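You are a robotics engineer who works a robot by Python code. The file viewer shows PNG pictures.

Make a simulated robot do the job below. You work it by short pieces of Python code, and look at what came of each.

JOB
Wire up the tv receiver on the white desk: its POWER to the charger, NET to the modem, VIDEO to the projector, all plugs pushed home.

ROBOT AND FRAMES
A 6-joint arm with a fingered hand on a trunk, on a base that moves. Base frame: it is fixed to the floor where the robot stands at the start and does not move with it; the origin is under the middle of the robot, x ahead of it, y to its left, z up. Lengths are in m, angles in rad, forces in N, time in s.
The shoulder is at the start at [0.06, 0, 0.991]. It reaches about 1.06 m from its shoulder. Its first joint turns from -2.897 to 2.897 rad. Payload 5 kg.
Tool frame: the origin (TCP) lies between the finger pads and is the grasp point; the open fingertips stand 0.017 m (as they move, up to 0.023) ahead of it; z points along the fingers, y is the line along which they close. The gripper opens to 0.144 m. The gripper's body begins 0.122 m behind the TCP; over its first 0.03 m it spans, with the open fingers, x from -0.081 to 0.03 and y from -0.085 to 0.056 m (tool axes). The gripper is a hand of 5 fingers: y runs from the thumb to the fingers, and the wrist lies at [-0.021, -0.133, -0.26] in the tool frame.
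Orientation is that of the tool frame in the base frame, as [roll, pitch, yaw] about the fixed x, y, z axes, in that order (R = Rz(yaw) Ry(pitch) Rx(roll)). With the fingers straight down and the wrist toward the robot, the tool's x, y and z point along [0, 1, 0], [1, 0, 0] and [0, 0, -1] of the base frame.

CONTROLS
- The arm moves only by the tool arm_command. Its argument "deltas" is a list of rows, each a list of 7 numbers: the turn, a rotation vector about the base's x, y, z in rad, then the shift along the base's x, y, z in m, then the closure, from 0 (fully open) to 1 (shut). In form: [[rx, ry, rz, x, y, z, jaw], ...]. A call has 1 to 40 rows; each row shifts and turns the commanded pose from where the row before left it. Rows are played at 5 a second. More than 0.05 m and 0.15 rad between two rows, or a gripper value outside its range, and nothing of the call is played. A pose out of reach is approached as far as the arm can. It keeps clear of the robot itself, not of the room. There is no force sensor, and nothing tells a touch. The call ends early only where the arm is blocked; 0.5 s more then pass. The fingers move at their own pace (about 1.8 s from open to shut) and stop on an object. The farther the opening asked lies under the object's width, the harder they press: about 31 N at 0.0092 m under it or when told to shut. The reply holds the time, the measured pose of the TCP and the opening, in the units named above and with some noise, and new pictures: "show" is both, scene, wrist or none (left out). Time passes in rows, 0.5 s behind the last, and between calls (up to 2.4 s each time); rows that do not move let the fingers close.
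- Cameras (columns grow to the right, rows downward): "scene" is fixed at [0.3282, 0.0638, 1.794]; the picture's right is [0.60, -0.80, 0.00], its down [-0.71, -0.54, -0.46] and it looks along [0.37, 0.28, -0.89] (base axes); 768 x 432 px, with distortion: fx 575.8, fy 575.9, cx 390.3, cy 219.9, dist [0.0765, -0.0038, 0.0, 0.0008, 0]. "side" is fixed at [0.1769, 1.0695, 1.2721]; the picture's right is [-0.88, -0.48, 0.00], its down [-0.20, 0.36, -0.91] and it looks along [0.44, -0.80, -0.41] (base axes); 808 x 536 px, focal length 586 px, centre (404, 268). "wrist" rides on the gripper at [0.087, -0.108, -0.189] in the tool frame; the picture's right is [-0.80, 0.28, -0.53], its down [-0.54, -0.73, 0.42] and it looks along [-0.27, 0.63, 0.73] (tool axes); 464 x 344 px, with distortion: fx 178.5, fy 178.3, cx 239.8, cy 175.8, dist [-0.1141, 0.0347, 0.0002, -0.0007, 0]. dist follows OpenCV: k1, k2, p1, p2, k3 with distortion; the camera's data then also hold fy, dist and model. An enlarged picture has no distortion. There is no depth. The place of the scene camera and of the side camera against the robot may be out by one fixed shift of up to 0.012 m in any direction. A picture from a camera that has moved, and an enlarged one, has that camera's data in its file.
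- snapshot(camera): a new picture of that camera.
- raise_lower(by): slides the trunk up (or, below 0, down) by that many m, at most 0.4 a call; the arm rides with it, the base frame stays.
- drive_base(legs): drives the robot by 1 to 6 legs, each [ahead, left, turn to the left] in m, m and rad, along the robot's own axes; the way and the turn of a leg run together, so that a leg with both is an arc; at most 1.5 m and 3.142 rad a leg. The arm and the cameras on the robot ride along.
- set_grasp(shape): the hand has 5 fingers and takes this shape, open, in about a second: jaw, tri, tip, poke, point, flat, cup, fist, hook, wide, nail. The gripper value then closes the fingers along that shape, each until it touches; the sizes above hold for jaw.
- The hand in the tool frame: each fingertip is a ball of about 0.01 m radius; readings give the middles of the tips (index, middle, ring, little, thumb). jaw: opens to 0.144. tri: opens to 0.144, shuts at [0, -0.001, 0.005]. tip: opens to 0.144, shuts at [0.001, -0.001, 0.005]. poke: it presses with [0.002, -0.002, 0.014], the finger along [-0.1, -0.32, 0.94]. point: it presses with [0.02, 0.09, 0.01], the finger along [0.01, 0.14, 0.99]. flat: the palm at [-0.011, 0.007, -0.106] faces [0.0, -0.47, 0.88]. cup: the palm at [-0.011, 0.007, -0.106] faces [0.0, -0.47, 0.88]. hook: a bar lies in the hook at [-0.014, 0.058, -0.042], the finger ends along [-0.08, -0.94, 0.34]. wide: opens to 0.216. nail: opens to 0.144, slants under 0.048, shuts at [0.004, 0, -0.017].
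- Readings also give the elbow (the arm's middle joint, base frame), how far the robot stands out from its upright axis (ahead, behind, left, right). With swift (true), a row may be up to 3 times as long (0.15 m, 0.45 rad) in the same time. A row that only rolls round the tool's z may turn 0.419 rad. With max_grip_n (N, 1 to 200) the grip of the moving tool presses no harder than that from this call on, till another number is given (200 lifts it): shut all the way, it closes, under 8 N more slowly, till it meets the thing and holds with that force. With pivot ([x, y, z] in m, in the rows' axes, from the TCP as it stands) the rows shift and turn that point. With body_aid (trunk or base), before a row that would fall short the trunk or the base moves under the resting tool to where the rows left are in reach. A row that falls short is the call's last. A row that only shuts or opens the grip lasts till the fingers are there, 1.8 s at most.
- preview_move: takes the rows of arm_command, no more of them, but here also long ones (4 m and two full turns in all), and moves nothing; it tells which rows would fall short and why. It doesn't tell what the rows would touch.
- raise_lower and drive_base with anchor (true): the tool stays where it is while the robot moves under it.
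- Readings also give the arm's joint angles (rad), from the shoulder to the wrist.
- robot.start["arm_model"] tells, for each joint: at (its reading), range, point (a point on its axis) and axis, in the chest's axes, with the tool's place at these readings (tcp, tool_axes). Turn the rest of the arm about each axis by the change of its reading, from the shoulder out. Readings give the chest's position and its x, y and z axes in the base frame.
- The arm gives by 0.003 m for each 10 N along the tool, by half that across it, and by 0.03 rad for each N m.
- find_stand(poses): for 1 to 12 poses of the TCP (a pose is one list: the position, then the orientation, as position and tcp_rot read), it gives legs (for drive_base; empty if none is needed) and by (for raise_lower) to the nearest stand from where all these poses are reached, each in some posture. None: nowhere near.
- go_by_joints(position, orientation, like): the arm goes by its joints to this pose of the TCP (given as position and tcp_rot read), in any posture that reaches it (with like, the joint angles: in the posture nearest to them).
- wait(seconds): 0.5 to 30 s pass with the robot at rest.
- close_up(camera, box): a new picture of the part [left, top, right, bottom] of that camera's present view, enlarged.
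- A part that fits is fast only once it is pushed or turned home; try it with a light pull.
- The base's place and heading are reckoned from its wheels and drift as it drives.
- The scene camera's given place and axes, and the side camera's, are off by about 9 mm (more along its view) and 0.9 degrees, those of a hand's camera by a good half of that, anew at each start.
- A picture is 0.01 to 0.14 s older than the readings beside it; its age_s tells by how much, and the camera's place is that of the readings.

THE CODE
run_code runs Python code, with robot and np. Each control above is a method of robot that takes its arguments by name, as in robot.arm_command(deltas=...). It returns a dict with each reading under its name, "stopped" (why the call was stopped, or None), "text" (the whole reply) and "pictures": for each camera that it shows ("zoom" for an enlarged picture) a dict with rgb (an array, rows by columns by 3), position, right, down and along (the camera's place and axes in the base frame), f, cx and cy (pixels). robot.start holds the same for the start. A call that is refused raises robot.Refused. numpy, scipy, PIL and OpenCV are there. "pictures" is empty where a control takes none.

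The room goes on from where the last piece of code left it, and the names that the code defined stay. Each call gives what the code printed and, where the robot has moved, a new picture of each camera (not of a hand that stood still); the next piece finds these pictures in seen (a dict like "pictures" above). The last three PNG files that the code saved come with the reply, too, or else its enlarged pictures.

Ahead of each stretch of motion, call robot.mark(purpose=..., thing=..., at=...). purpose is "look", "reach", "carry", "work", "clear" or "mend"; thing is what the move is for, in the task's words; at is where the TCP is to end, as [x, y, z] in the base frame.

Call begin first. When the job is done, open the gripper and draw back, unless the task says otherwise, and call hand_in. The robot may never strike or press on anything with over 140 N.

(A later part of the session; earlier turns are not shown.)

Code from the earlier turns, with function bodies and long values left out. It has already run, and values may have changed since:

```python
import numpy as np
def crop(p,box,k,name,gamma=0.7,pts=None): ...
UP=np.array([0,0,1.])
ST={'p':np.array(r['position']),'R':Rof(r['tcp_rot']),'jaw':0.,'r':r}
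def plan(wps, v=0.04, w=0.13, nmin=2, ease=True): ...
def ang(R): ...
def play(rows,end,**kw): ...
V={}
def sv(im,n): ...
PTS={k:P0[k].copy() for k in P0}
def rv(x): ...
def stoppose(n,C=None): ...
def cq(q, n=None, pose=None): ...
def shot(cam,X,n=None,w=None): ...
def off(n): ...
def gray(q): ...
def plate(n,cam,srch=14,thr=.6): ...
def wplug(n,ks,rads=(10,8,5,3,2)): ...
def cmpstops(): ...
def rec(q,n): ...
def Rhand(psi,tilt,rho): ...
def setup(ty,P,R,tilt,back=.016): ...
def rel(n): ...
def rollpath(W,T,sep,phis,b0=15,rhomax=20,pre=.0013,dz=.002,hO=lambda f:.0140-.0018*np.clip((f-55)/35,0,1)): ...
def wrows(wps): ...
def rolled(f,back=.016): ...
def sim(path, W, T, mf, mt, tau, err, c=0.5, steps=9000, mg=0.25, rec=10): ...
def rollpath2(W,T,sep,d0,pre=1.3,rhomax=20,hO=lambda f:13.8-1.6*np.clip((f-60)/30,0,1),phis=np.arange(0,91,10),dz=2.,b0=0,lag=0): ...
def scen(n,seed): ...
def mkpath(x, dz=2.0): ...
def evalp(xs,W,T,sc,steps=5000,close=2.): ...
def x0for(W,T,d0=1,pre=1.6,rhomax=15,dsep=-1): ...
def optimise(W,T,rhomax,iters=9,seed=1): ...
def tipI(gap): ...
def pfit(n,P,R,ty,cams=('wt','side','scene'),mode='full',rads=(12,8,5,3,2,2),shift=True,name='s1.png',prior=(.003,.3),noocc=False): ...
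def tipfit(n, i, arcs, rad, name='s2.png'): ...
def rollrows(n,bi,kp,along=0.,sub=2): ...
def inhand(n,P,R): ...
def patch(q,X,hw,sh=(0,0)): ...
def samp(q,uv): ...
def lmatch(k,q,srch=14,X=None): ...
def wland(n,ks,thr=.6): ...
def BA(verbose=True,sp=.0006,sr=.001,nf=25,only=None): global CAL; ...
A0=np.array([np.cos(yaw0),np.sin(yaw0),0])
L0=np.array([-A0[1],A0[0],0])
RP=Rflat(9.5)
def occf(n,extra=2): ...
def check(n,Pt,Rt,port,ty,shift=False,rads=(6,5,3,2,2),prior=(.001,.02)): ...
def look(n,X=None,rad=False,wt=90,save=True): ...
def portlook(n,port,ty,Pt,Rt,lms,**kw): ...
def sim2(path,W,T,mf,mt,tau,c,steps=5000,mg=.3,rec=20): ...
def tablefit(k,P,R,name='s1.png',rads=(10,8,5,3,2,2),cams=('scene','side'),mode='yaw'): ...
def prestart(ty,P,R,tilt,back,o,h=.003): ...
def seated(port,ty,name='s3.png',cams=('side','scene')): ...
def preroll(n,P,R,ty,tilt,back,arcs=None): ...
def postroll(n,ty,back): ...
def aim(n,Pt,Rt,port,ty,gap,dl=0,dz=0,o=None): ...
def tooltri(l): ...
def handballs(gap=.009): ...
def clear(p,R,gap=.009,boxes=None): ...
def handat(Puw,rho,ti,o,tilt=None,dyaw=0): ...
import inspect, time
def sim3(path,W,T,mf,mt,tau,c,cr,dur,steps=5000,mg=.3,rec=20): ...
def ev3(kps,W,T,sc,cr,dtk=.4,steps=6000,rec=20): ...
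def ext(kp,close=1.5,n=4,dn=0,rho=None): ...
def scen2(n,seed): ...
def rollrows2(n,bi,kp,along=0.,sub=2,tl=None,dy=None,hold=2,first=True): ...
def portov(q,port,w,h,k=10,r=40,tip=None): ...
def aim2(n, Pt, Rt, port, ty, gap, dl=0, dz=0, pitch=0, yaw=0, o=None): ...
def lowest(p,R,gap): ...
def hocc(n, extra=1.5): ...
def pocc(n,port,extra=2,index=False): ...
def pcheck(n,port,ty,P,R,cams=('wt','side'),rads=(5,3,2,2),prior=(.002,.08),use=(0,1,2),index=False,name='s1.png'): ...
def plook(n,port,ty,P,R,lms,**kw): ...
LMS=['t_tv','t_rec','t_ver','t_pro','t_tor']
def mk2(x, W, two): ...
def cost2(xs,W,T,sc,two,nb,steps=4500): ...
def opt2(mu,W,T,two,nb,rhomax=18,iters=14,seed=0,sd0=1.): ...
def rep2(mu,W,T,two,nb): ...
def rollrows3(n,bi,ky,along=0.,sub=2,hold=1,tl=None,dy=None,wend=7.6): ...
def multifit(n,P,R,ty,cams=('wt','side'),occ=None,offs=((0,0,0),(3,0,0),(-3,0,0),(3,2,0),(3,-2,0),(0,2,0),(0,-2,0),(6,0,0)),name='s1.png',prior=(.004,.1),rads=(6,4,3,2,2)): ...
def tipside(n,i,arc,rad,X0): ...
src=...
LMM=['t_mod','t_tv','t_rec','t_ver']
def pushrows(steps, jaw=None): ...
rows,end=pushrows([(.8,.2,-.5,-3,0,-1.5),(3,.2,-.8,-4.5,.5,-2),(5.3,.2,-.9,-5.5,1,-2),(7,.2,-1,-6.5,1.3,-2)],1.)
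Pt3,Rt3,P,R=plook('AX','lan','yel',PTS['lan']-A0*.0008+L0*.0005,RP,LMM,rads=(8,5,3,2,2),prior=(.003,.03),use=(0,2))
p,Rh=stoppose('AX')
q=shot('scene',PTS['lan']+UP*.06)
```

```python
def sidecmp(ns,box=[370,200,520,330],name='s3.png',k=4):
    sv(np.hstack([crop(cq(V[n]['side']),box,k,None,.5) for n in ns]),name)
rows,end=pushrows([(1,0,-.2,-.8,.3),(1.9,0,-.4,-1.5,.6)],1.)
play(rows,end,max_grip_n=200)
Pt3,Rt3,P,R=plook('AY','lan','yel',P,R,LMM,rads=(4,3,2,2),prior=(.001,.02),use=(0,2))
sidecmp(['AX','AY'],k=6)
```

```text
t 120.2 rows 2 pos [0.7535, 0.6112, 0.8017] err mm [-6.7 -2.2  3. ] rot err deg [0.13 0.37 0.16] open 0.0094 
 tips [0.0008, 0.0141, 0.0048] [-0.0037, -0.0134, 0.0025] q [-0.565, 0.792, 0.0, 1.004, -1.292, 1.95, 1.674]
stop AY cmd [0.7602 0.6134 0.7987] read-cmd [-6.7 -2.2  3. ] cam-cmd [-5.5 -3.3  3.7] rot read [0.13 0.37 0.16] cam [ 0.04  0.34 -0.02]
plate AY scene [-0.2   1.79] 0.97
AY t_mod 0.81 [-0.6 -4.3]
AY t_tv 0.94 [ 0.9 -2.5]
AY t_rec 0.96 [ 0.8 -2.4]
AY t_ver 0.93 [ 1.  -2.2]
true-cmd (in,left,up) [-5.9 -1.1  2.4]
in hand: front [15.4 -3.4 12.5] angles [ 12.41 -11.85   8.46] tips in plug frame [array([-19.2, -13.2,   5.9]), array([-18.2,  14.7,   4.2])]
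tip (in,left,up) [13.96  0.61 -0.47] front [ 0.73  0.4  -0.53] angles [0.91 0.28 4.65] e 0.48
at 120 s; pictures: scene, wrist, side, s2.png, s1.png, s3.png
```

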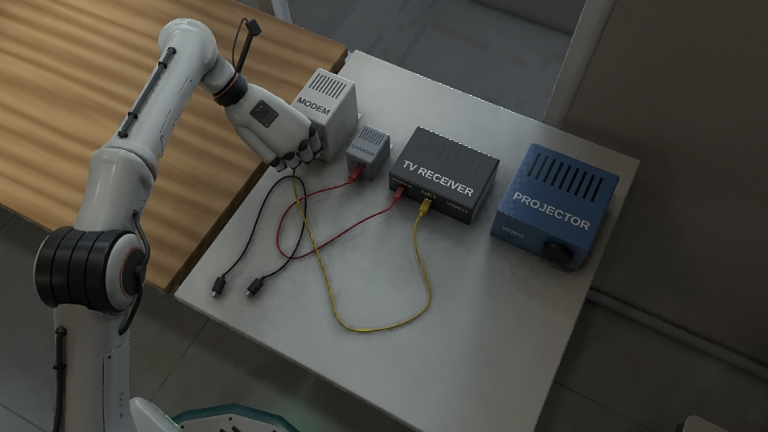

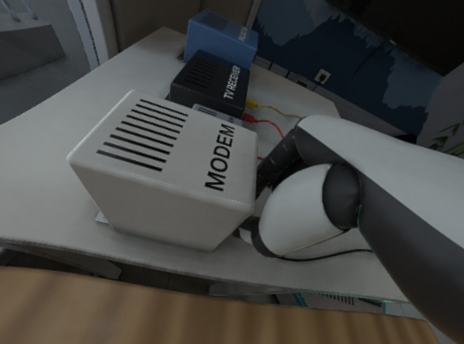

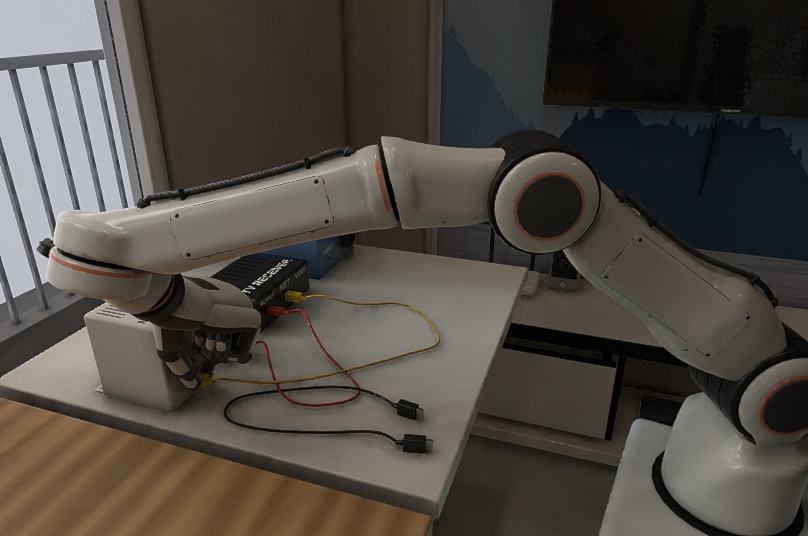

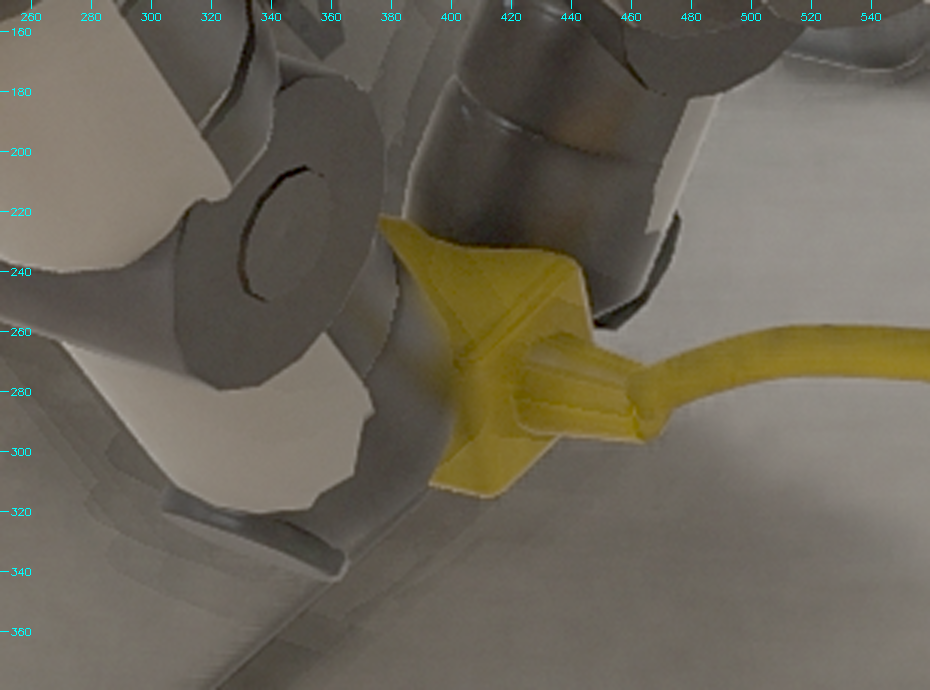

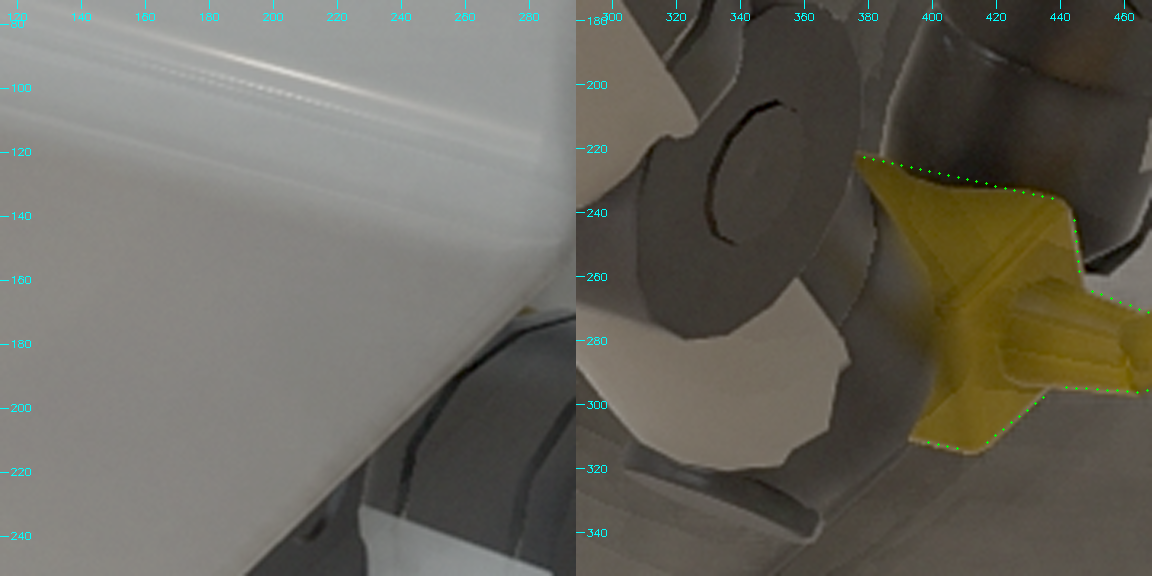

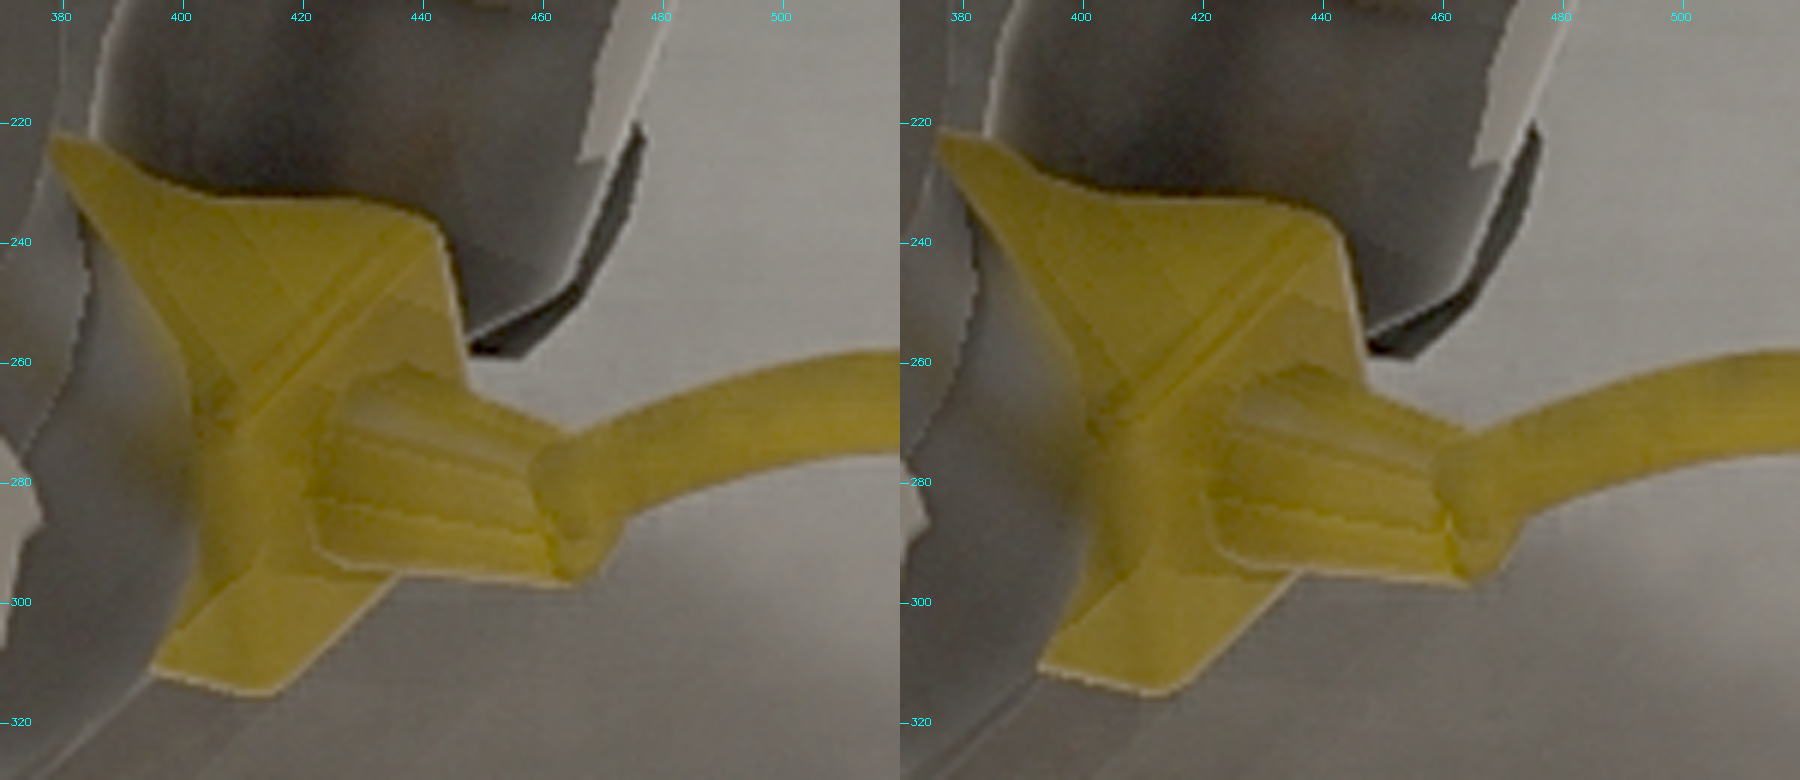

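```python
rows,end=pushrows([(-2.7,0,.3,3,0),(-5.5,0,.7,6.8,0),(-7.6,0,1,9.8,0),(-8.6,0,1.1,11.3,0)],1.)
robot.mark(purpose='work',thing='yellow plug in LAN: light pull to check',at=[float(x) for x in end[0]])
play(rows,end,max_grip_n=200)
Pt3,Rt3,P,R=plook('AZ','lan','yel',P,R,LMM,rads=(5,3,2,2),prior=(.001,.02),use=(0,2))
sidecmp(['AY','AZ'],k=6)
```

```text
t 121.5 rows 4 pos [0.7523, 0.6094, 0.8007] err mm [ 0.6 -2.1  0.9] rot err deg [-0.08 -0.1  -0.19] open 0.0092 
 tips [0.0018, 0.0136, 0.0061] [-0.0015, -0.0138, 0.0039] q [-0.567, 0.665, 0.0, 1.215, -1.222, 1.695, 1.709]
stop AZ cmd [0.7517 0.6115 0.7998] read-cmd [ 0.6 -2.1  0.9] cam-cmd [ 1.4 -2.8  2.3] rot read [-0.08 -0.1  -0.19] cam [ 0.02 -0.09 -0.28]
plate AZ scene [-1.8   5.77] 0.97
AZ t_mod 0.82 [-6.4 -3.2]
AZ t_tv 0.93 [-2.4 -2. ]
AZ t_rec 0.95 [-2.  -1.8]
AZ t_ver 0.92 [-1.7 -1.8]
true-cmd (in,left,up) [ 0.2 -2.3  1.1]
in hand: front [17.3 -2.1 12.8] angles [  5.7  -12.82   7.09] tips in plug frame [array([-18.1, -13.6,   4.6]), array([-19.1,  14. ,   3.1])]
tip (in,left,up) [13.06  2.14 -0.36] front [-0.11  0.92 -0.4 ] angles [5.3  0.2  4.61] e 0.32
at 121 s; pictures: scene, wrist, side, s2.png, s1.png, s3.png
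```

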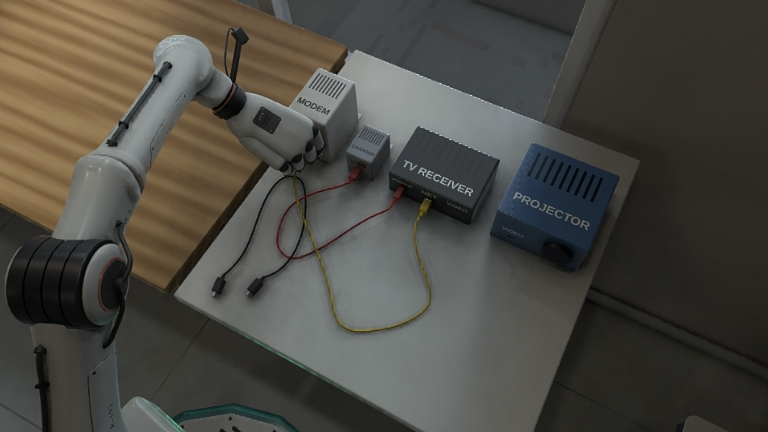

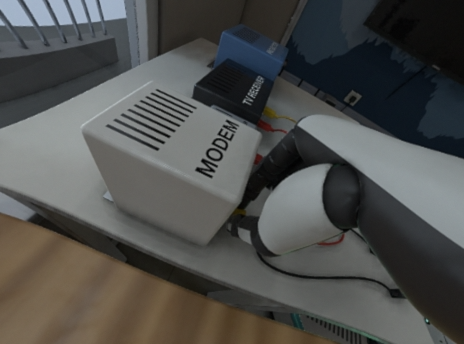

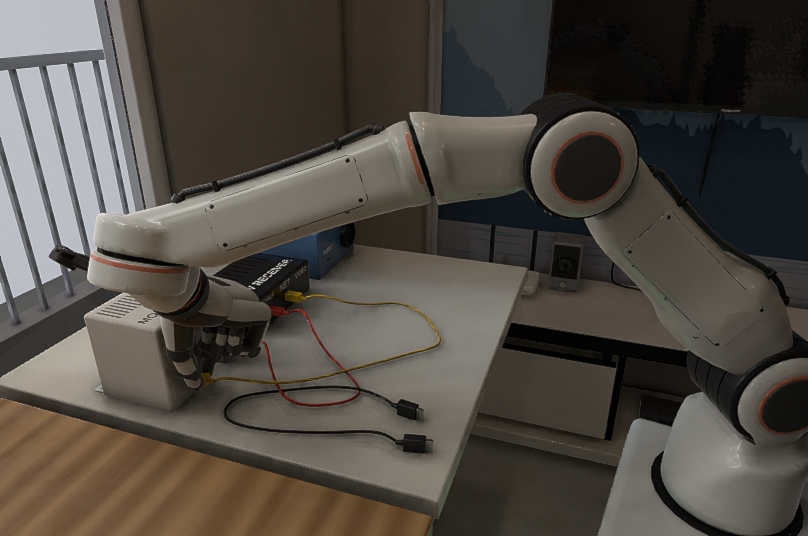

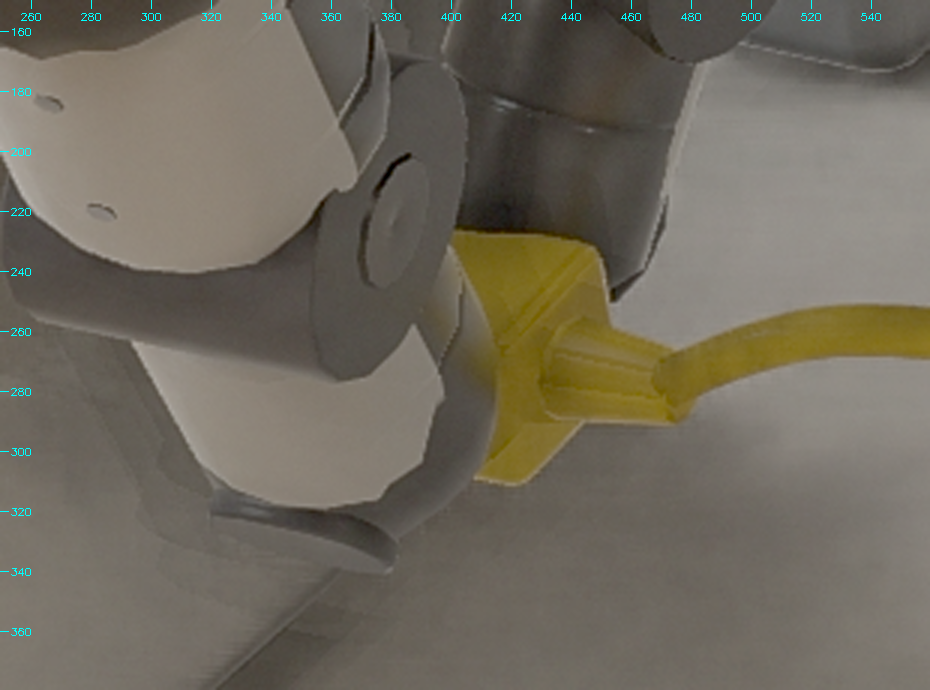

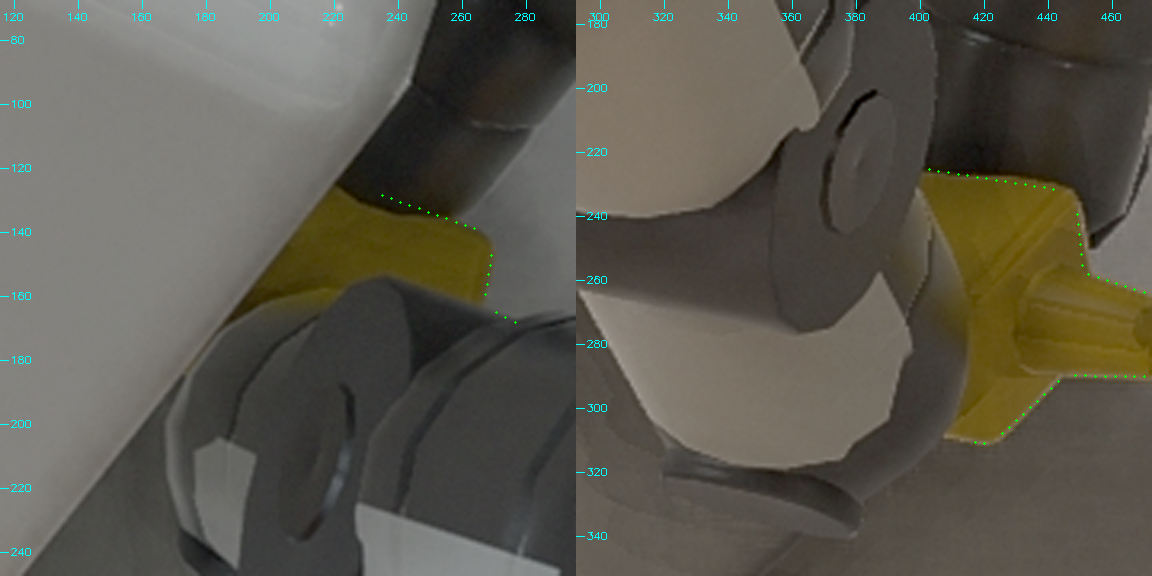

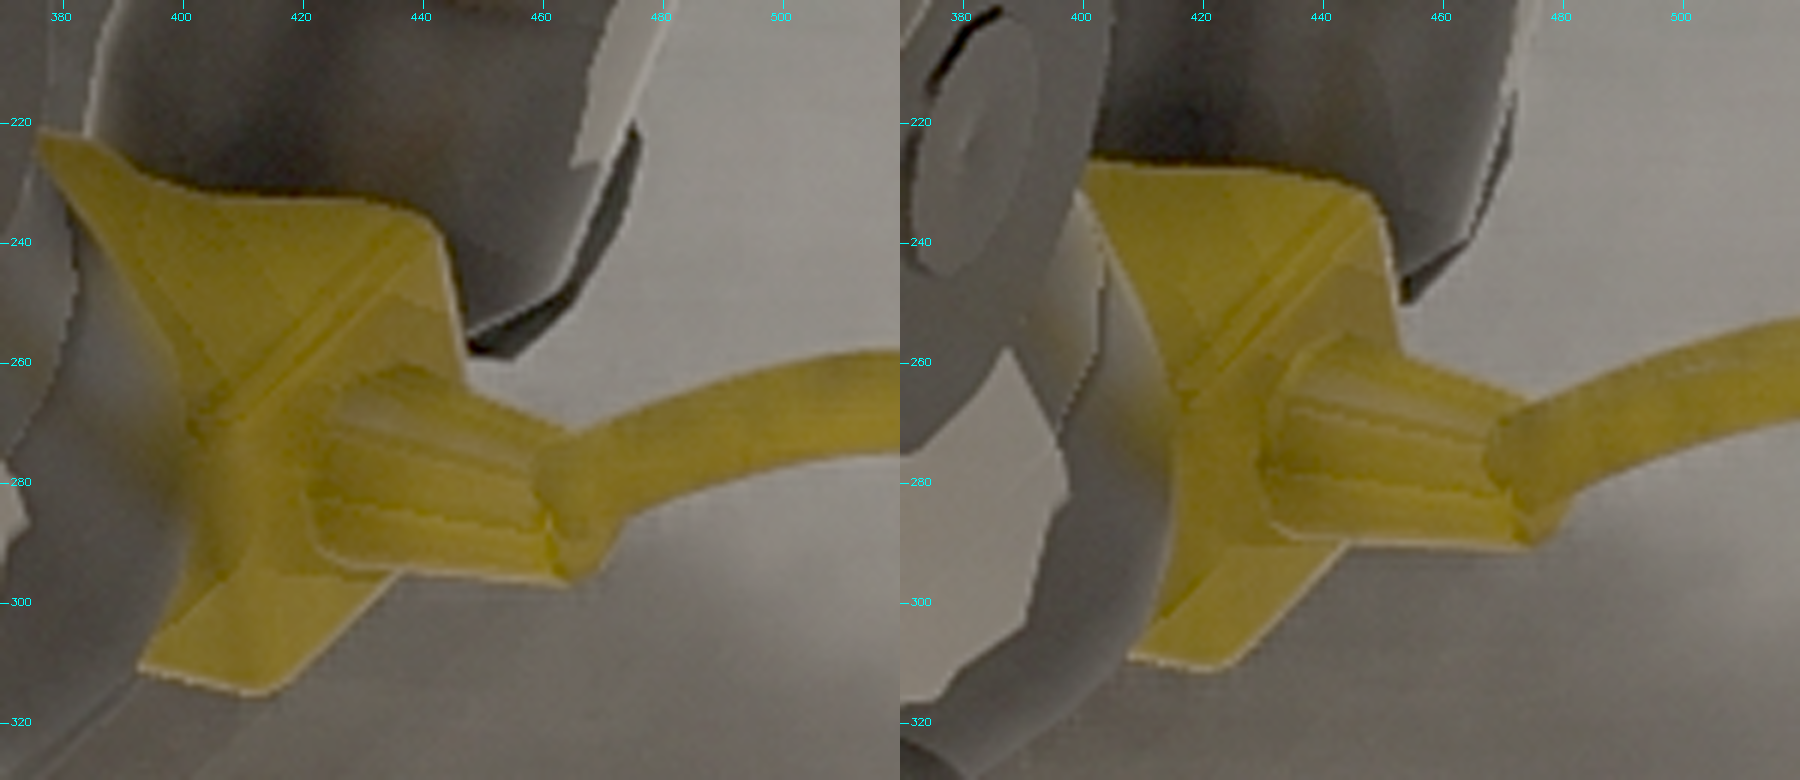

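```python
rows,end=pushrows([(1.5,1.,0,-4.5,0),(4,1.1,-.3,-7.5,0),(5.6,1.1,-.5,-8.7,0),(5.6,1.1,-.5,-8.7,0),(3.6,1.1,-.2,-7,0),(2.4,1.1,-.1,-6.2,0),(2.4,1.1,-.1,-6.2,0)],1.)
rows[-1,6]=.83;end=(end[0],end[1],.83)
robot.mark(purpose='work',thing='yellow plug in LAN: press home and let go',at=[float(x) for x in end[0]])
play(rows,end,max_grip_n=200)
Pt3,Rt3,P,R=plook('BA','lan','yel',PTS['lan']+L0*.0004,RP,LMM,rads=(5,3,2,2),prior=(.001,.03),use=(0,2))
sidecmp(['AY','BA'],[290,200,520,330],k=4)
```

```text
t 124.2 rows 7 pos [0.7544, 0.6119, 0.8] err mm [ 0.5 -1.3  0.3] rot err deg [ 0.07  0.03 -0.19] open 0.0222 
 tips [0.0018, 0.0228, 0.0067] [0.0007, -0.0239, 0.0043] q [-0.569, 0.731, 0.0, 1.107, -1.255, 1.829, 1.702]
stop BA cmd [0.7539 0.6132 0.7997] read-cmd [ 0.5 -1.3  0.3] cam-cmd [-0.8 -2.3  0.6] rot read [ 0.07  0.03 -0.19] cam [ 0.09  0.   -0.27]
plate BA scene [ 1.14 -2.3 ] 0.97
BA t_mod 0.81 [-1.4  7.1]
BA t_tv 0.94 [-0.6  3.6]
BA t_rec 0.95 [-0.6  3.4]
BA t_ver 0.93 [-0.5  3.1]
true-cmd (in,left,up) [-0.7 -1.6  0.9]
in hand: front [16.  -1.7 12. ] angles [  8.36 -10.85   6.99] tips in plug frame [array([-18.3, -21.8,   4.7]), array([-13.2,  24.6,   2.3])]
tip (in,left,up) [13.19  1.08  0.16] front [-0.03  0.67 -0.27] angles [1.81 1.87 3.95] e 0.29
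at 124 s; pictures: scene, wrist, side, s2.png, s1.png, s3.png
```

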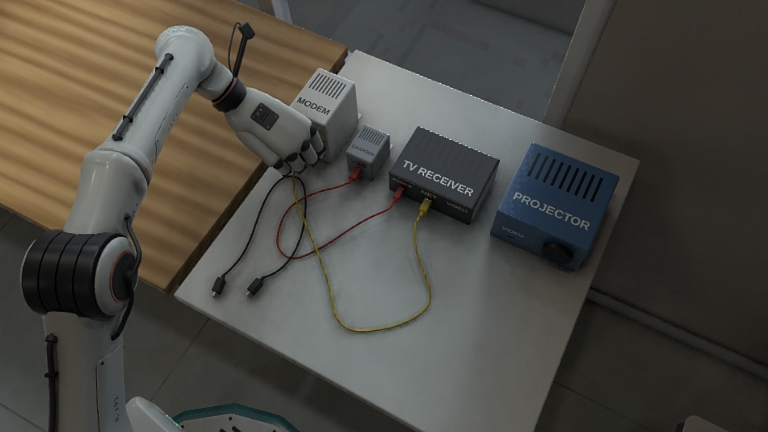

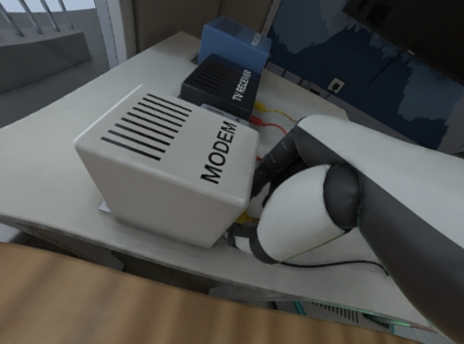

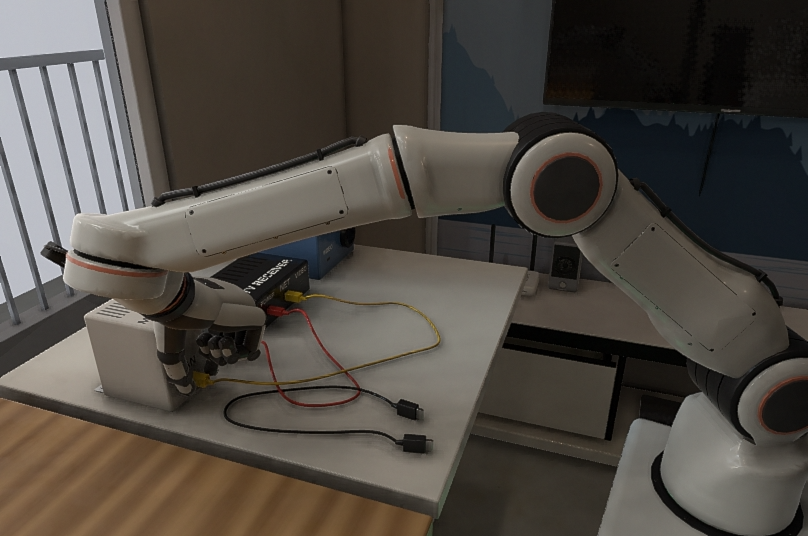

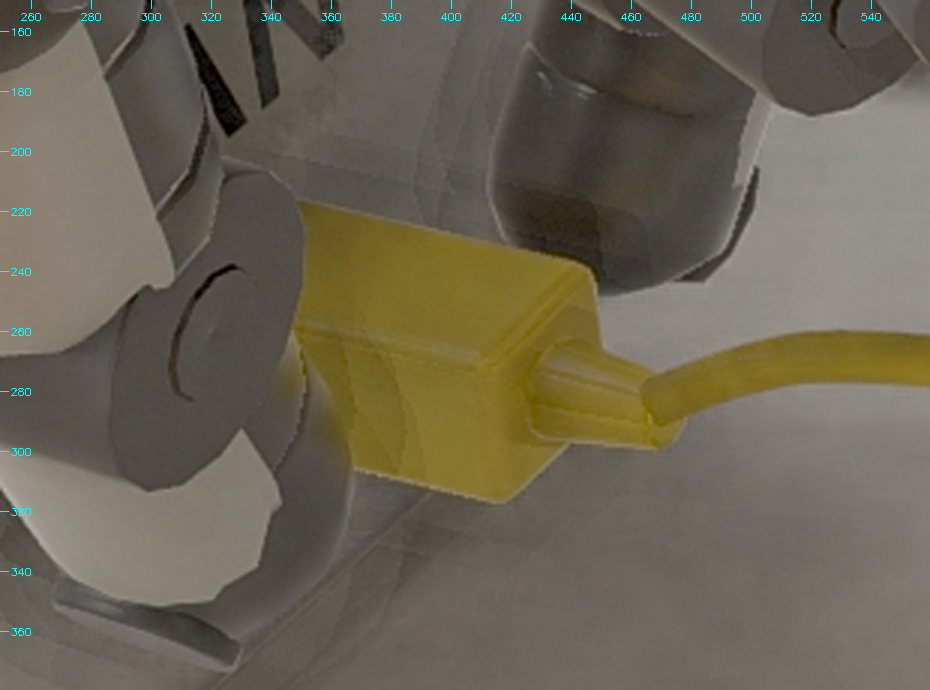

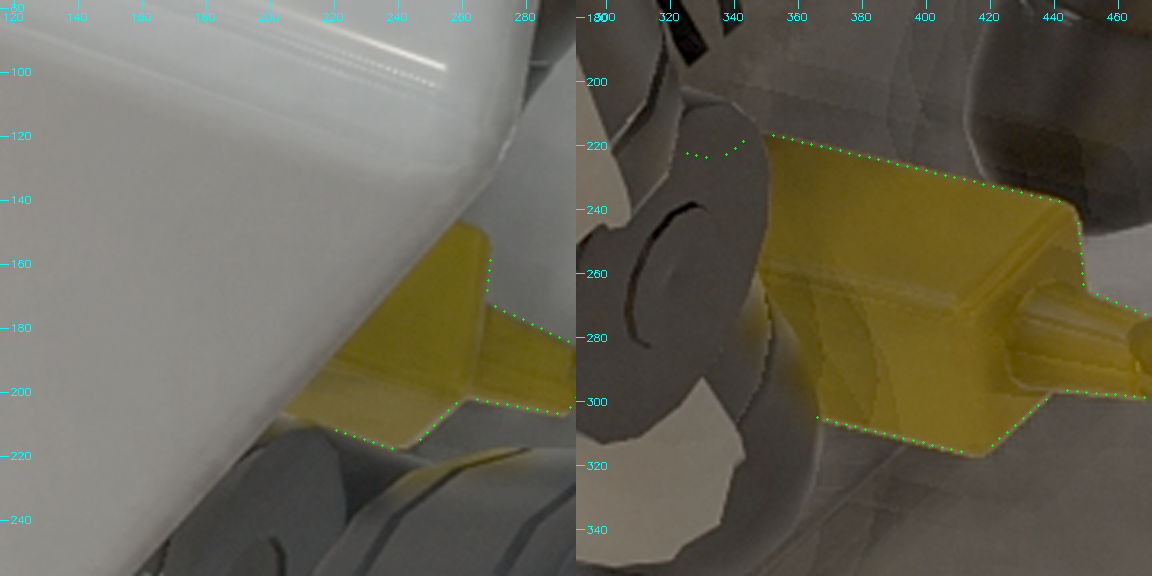

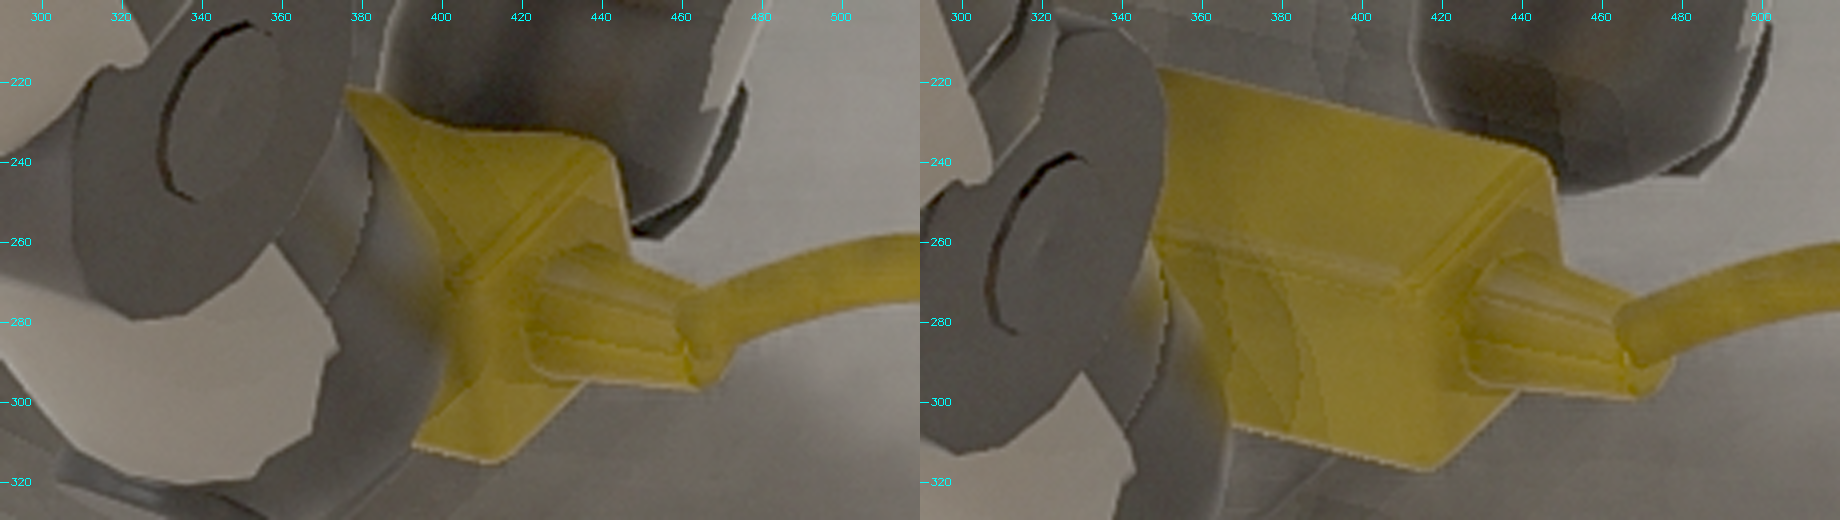

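```python
cg=np.array([.0012,-.0003,.0048]);oN=RP@np.array([-.0003,-.0010,.001])
Rg=RP@Rhand(-1,9,3);Xg=PTS['net']+RP@np.array([-.0013-.020,-.0004,-.0008]);pg=Xg-Rg@cg-oN
p0,R0=ST['p'].copy(),ST['R'].copy()
wp=[(p0-A0*.008+UP*.014,RP@Rhand(-3,12,2),None),(p0-A0*.016+UP*.030-L0*.015,RP@Rhand(-1,12,2),None),(pg-A0*.014+UP*.036+L0*.06,Rg,None),(pg-A0*.004+UP*.025,Rg,None),(pg,Rg,None)]
rows,end=plan(wp,v=.027,w=.13)
pp=ST['p'].copy();RR=ST['R'].copy()
for a in rows:
    pp=pp+a[3:6];RR=rv(a[:3])@RR;print((RP.T@(pp-PTS['net'])*1e3).round(0),clear(pp+oN,RR,.0245)[:2])
pv=robot.preview_move(deltas=rows.tolist())['text'];assert pv.startswith('every'),pv
```

```text
[-21. 268.  12.] [(np.float64(5.7), 'thumb', 'mod'), (np.float64(6.2), 'thumbIP', 'mod')]
[-27. 267.  24.] [(np.float64(12.8), 'thumb', 'mod'), (np.float64(13.6), 'thumbIP', 'mod')]
[-34. 251.  37.] [(np.float64(20.7), 'thumb', 'mod'), (np.float64(21.5), 'index', 'mod')]
[-37. 229.  38.] [(np.float64(23.4), 'thumb', 'mod'), (np.float64(24.5), 'thumbIP', 'mod')]
[-39. 204.  38.] [(np.float64(23.2), 'index', 'usbplug'), (np.float64(25.2), 'thumb', 'mod')]
[-40. 178.  38.] [(np.float64(17.7), 'index', 'usbplug'), (np.float64(26.8), 'thumbIP', 'mod')]
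[-40. 150.  39.] [(np.float64(17.6), 'thumb', 'usbplug'), (np.float64(24.1), 'index', 'usbplug')]
[-40. 122.  39.] [(np.float64(16.5), 'thumb', 'usbplug'), (np.float64(25.9), 'thumb', 'chg')]
[-39.  94.  39.] [(np.float64(26.0), 'index', 'rcv'), (np.float64(26.1), 'thumb', 'chg')]
[-37.  67.  39.] [(np.float64(23.7), 'thumb', 'rcv'), (np.float64(24.7), 'index', 'rcv')]
[-35.  38.  38.] [(np.float64(21.3), 'thumb', 'rcv'), (np.float64(22.3), 'index', 'rcv')]
[-30.   8.  33.] [(np.float64(16.6), 'thumb', 'rcv'), (np.float64(17.3), 'index', 'rcv')]
[-26.   0.  24.] [(np.float64(12.2), 'thumb', 'rcv'), (np.float64(12.5), 'index', 'rcv')]
[-24.   0.   9.] [(np.float64(9.9), 'index', 'rcv'), (np.float64(9.9), 'index2', 'rcv')]
[-23.   1.   3.] [(np.float64(8.9), 'thumbIP', 'rcv'), (np.float64(9.2), 'index', 'rcv')]
at 124 s; pictures: scene, wrist, side
```

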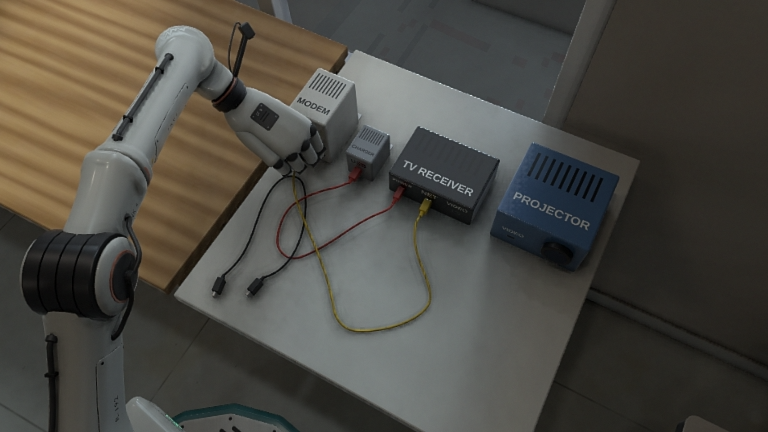

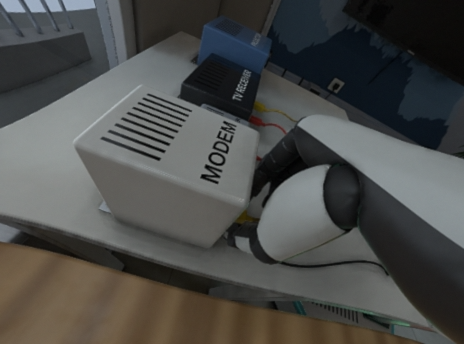

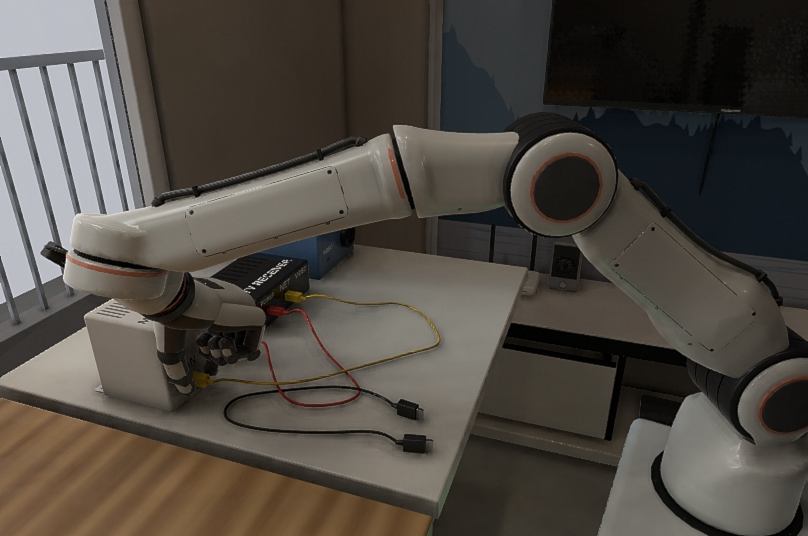

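```python
r=robot.wait(seconds=2.5);ST['r']=r
Pt3,Rt3,P,R=plook('BB','lan','yel',P,R,LMM,rads=(5,3,2,2),prior=(.001,.03),use=(0,2))
sidecmp(['BA','BB'],[370,200,520,330],k=6)
```

```text
stop BB cmd [0.7539 0.6132 0.7997] read-cmd [ 0.5 -1.3  0.3] cam-cmd [-0.8 -2.3  0.6] rot read [ 0.07  0.03 -0.19] cam [ 0.08  0.01 -0.28]
plate BB scene [ 0.91 -2.11] 0.97
BB t_mod 0.81 [-1.5  6.7]
BB t_tv 0.94 [-0.8  3.4]
BB t_rec 0.95 [-0.8  3.2]
BB t_ver 0.93 [-0.6  3. ]
true-cmd (in,left,up) [-0.7 -1.6  0.9]
in hand: front [16.  -1.8 12. ] angles [  8.49 -10.76   6.61] tips in plug frame [array([-18.8, -21. ,   4.6]), array([-13.1,  24.5,   2.5])]
tip (in,left,up) [13.17  1.17  0.23] front [-0.04  0.72 -0.23] angles [1.94 1.95 3.52] e 0.25
at 127 s; pictures: scene, wrist, side, s2.png, s1.png, s3.png
```

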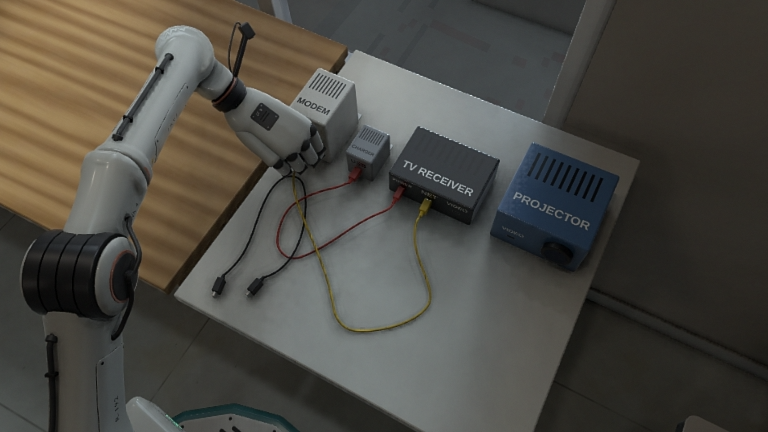

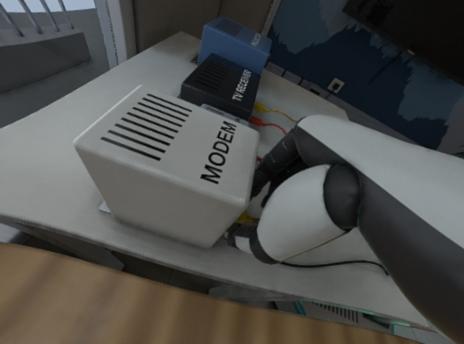

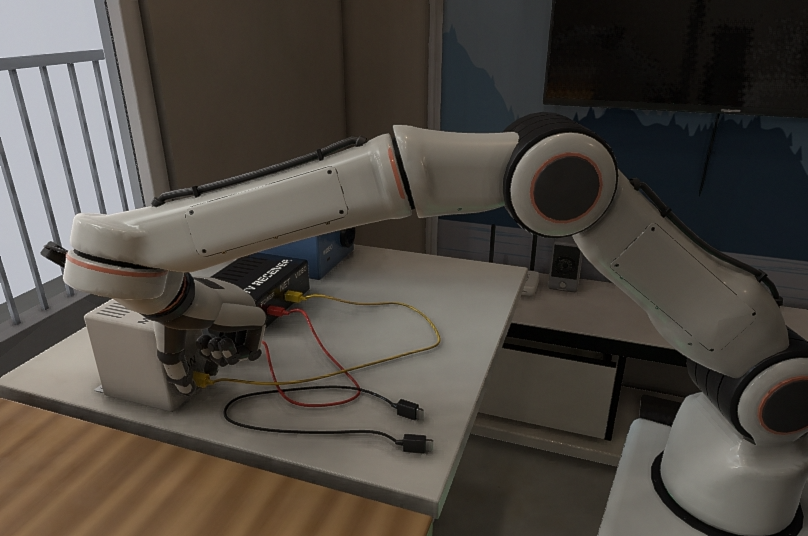

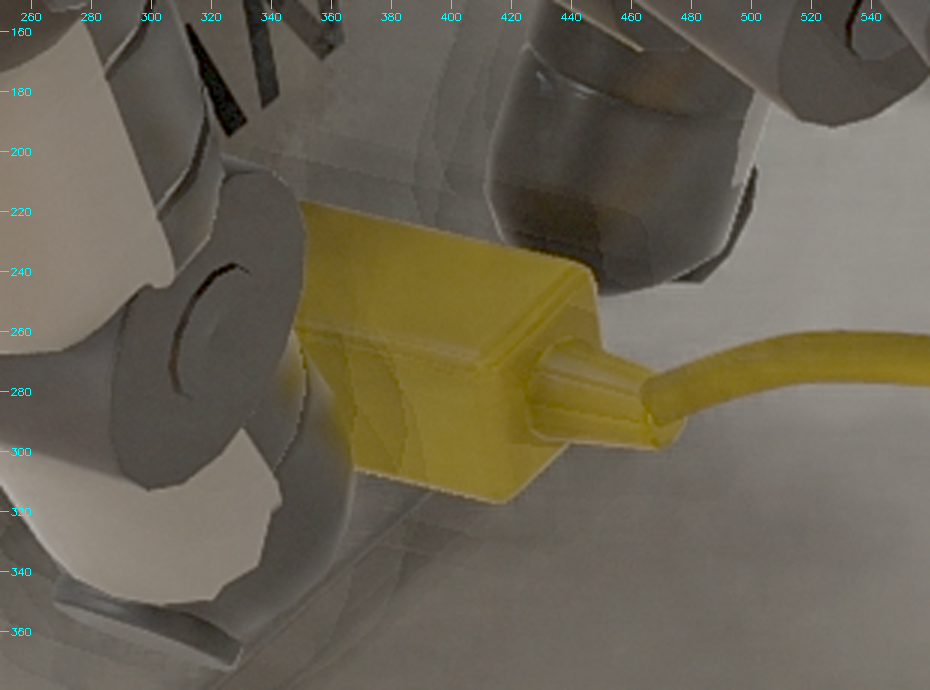

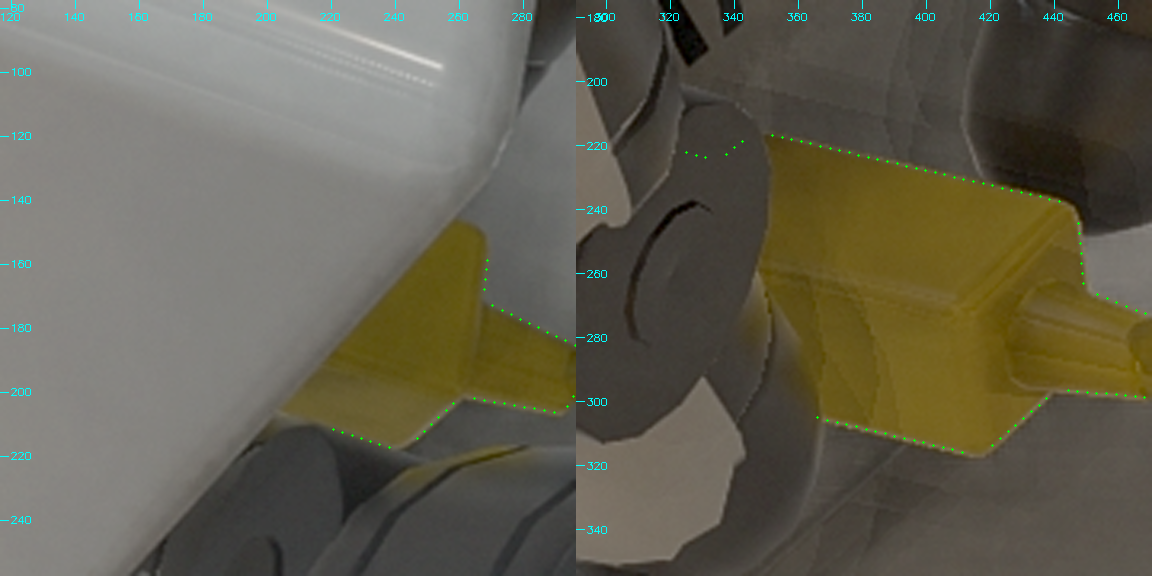

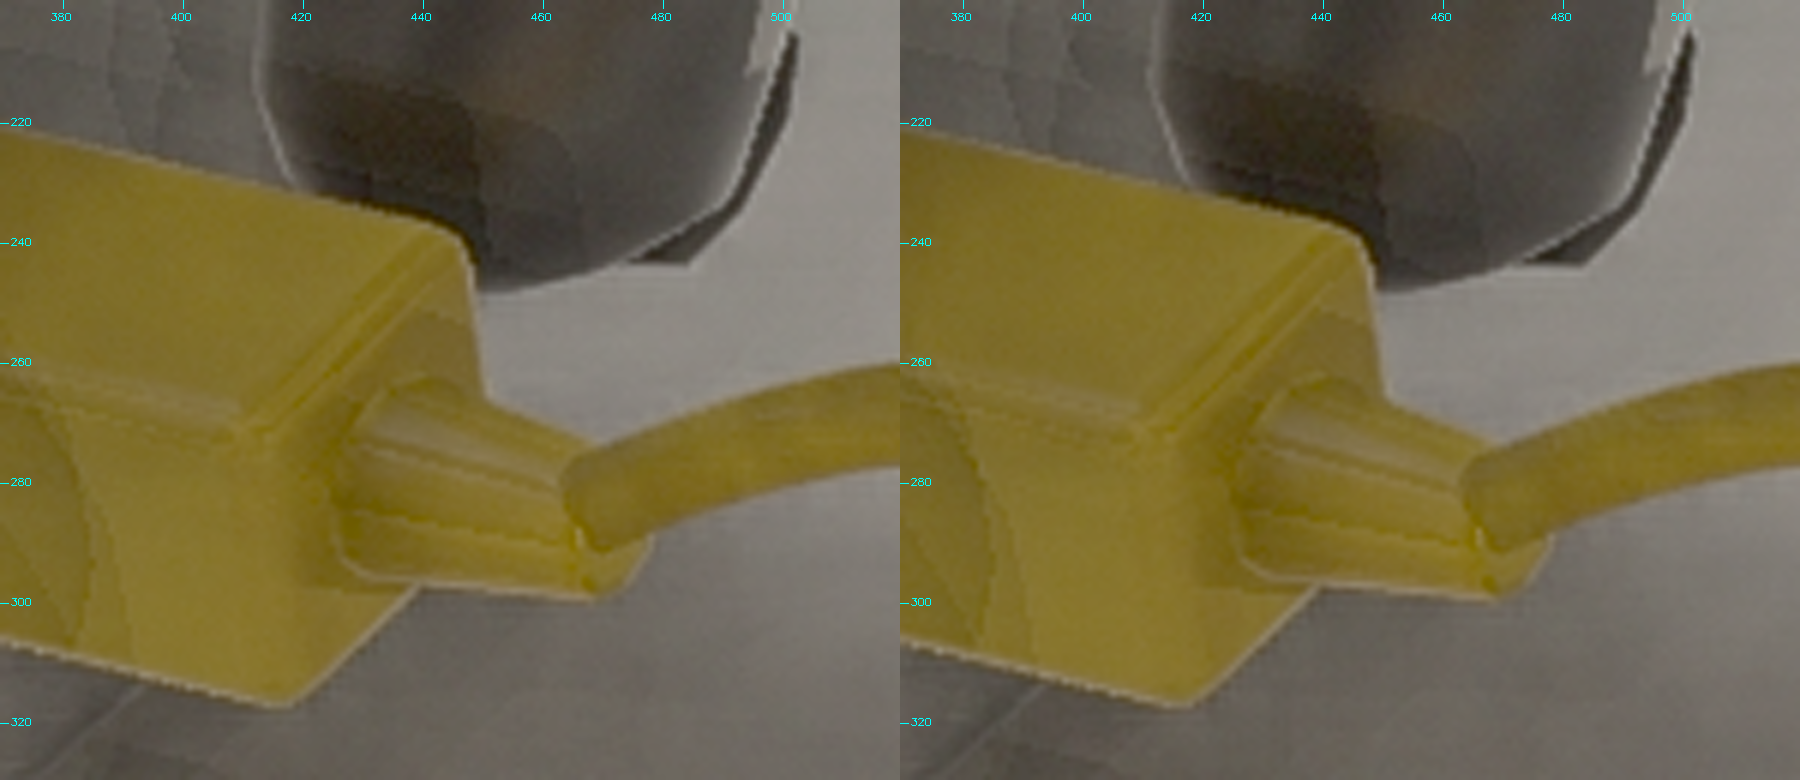

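```python
wp=[(p0-A0*.008+UP*.016,RP@Rhand(-3,12,2),None),(p0-A0*.016+UP*.031-L0*.015,RP@Rhand(-1,12,2),None),(pg-A0*.014+UP*.037+L0*.05,Rg,None),(pg-A0*.004+UP*.029,Rg,None)]
r1,e1=plan(wp,v=.027,w=.13);ST0=dict(ST);ST.update(p=e1[0],R=e1[1])
r2,end=wrows([(pg-A0*.002+UP*.018,None,None),(pg-A0*.0005+UP*.007,None,None),(pg,None,None)]);ST.update(ST0);rows=np.vstack([r1,r2])
robot.mark(purpose='mend',thing='yellow plug in NET that stands 1.3 mm out',at=[float(x) for x in pg])
play(rows,end,max_grip_n=200)
Pt3,Rt3,P,R=plook('BC','net','yel',PTS['net']-A0*.0013,RP,LMS,rads=(5,3,2,2),prior=(.001,.03),use=(0,2))
seated('lan','yel',name='s3.png')
```

```text
t 130.4 rows 17 pos [0.7918, 0.3464, 0.7966] err mm [-1.4 -2.8  1.4] rot err deg [ 0.02  0.05 -0.09] open 0.0221 
 tips [0.0013, 0.022, 0.0064] [0.0007, -0.0239, 0.0043] q [-0.162, 0.559, 0.0, 1.395, -1.168, 1.386, 1.553]
stop BC cmd [0.7932 0.3492 0.7952] read-cmd [-1.4 -2.8  1.4] cam-cmd [-0.6 -2.8  1.8] rot read [ 0.02  0.05 -0.09] cam [ 0.09 -0.15 -0.1 ]
plate BC scene [ 1.28 -0.37] 0.96
BC t_tv 0.77 [-2.2  2.7]
BC t_rec 0.92 [-1.9  1.5]
BC t_ver 0.97 [-1.8  0.8]
BC t_pro 0.97 [-1.3  0.2]
BC t_tor 0.93 [-1.3 -0. ]
true-cmd (in,left,up) [-1.1 -2.1  1.4]
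in hand: front [21.6 -2.6  7.5] angles [ 2.91 -6.58  8.53] tips in plug frame [array([-21.5, -23.5,   2.2]), array([-20. ,  22.2,  -2.4])]
tip (in,left,up) [11.78  0.86  0.57] front [-1.43  0.43  0.02] angles [1.86 2.37 5.2 ] e 0.25
lan body front against port (in,left,up) mm [-1.42  1.33  0.35] angles [-0.49  0.    1.99] 0.2
at 130 s; pictures: scene, wrist, side, s2.png, s1.png, s3.png
```

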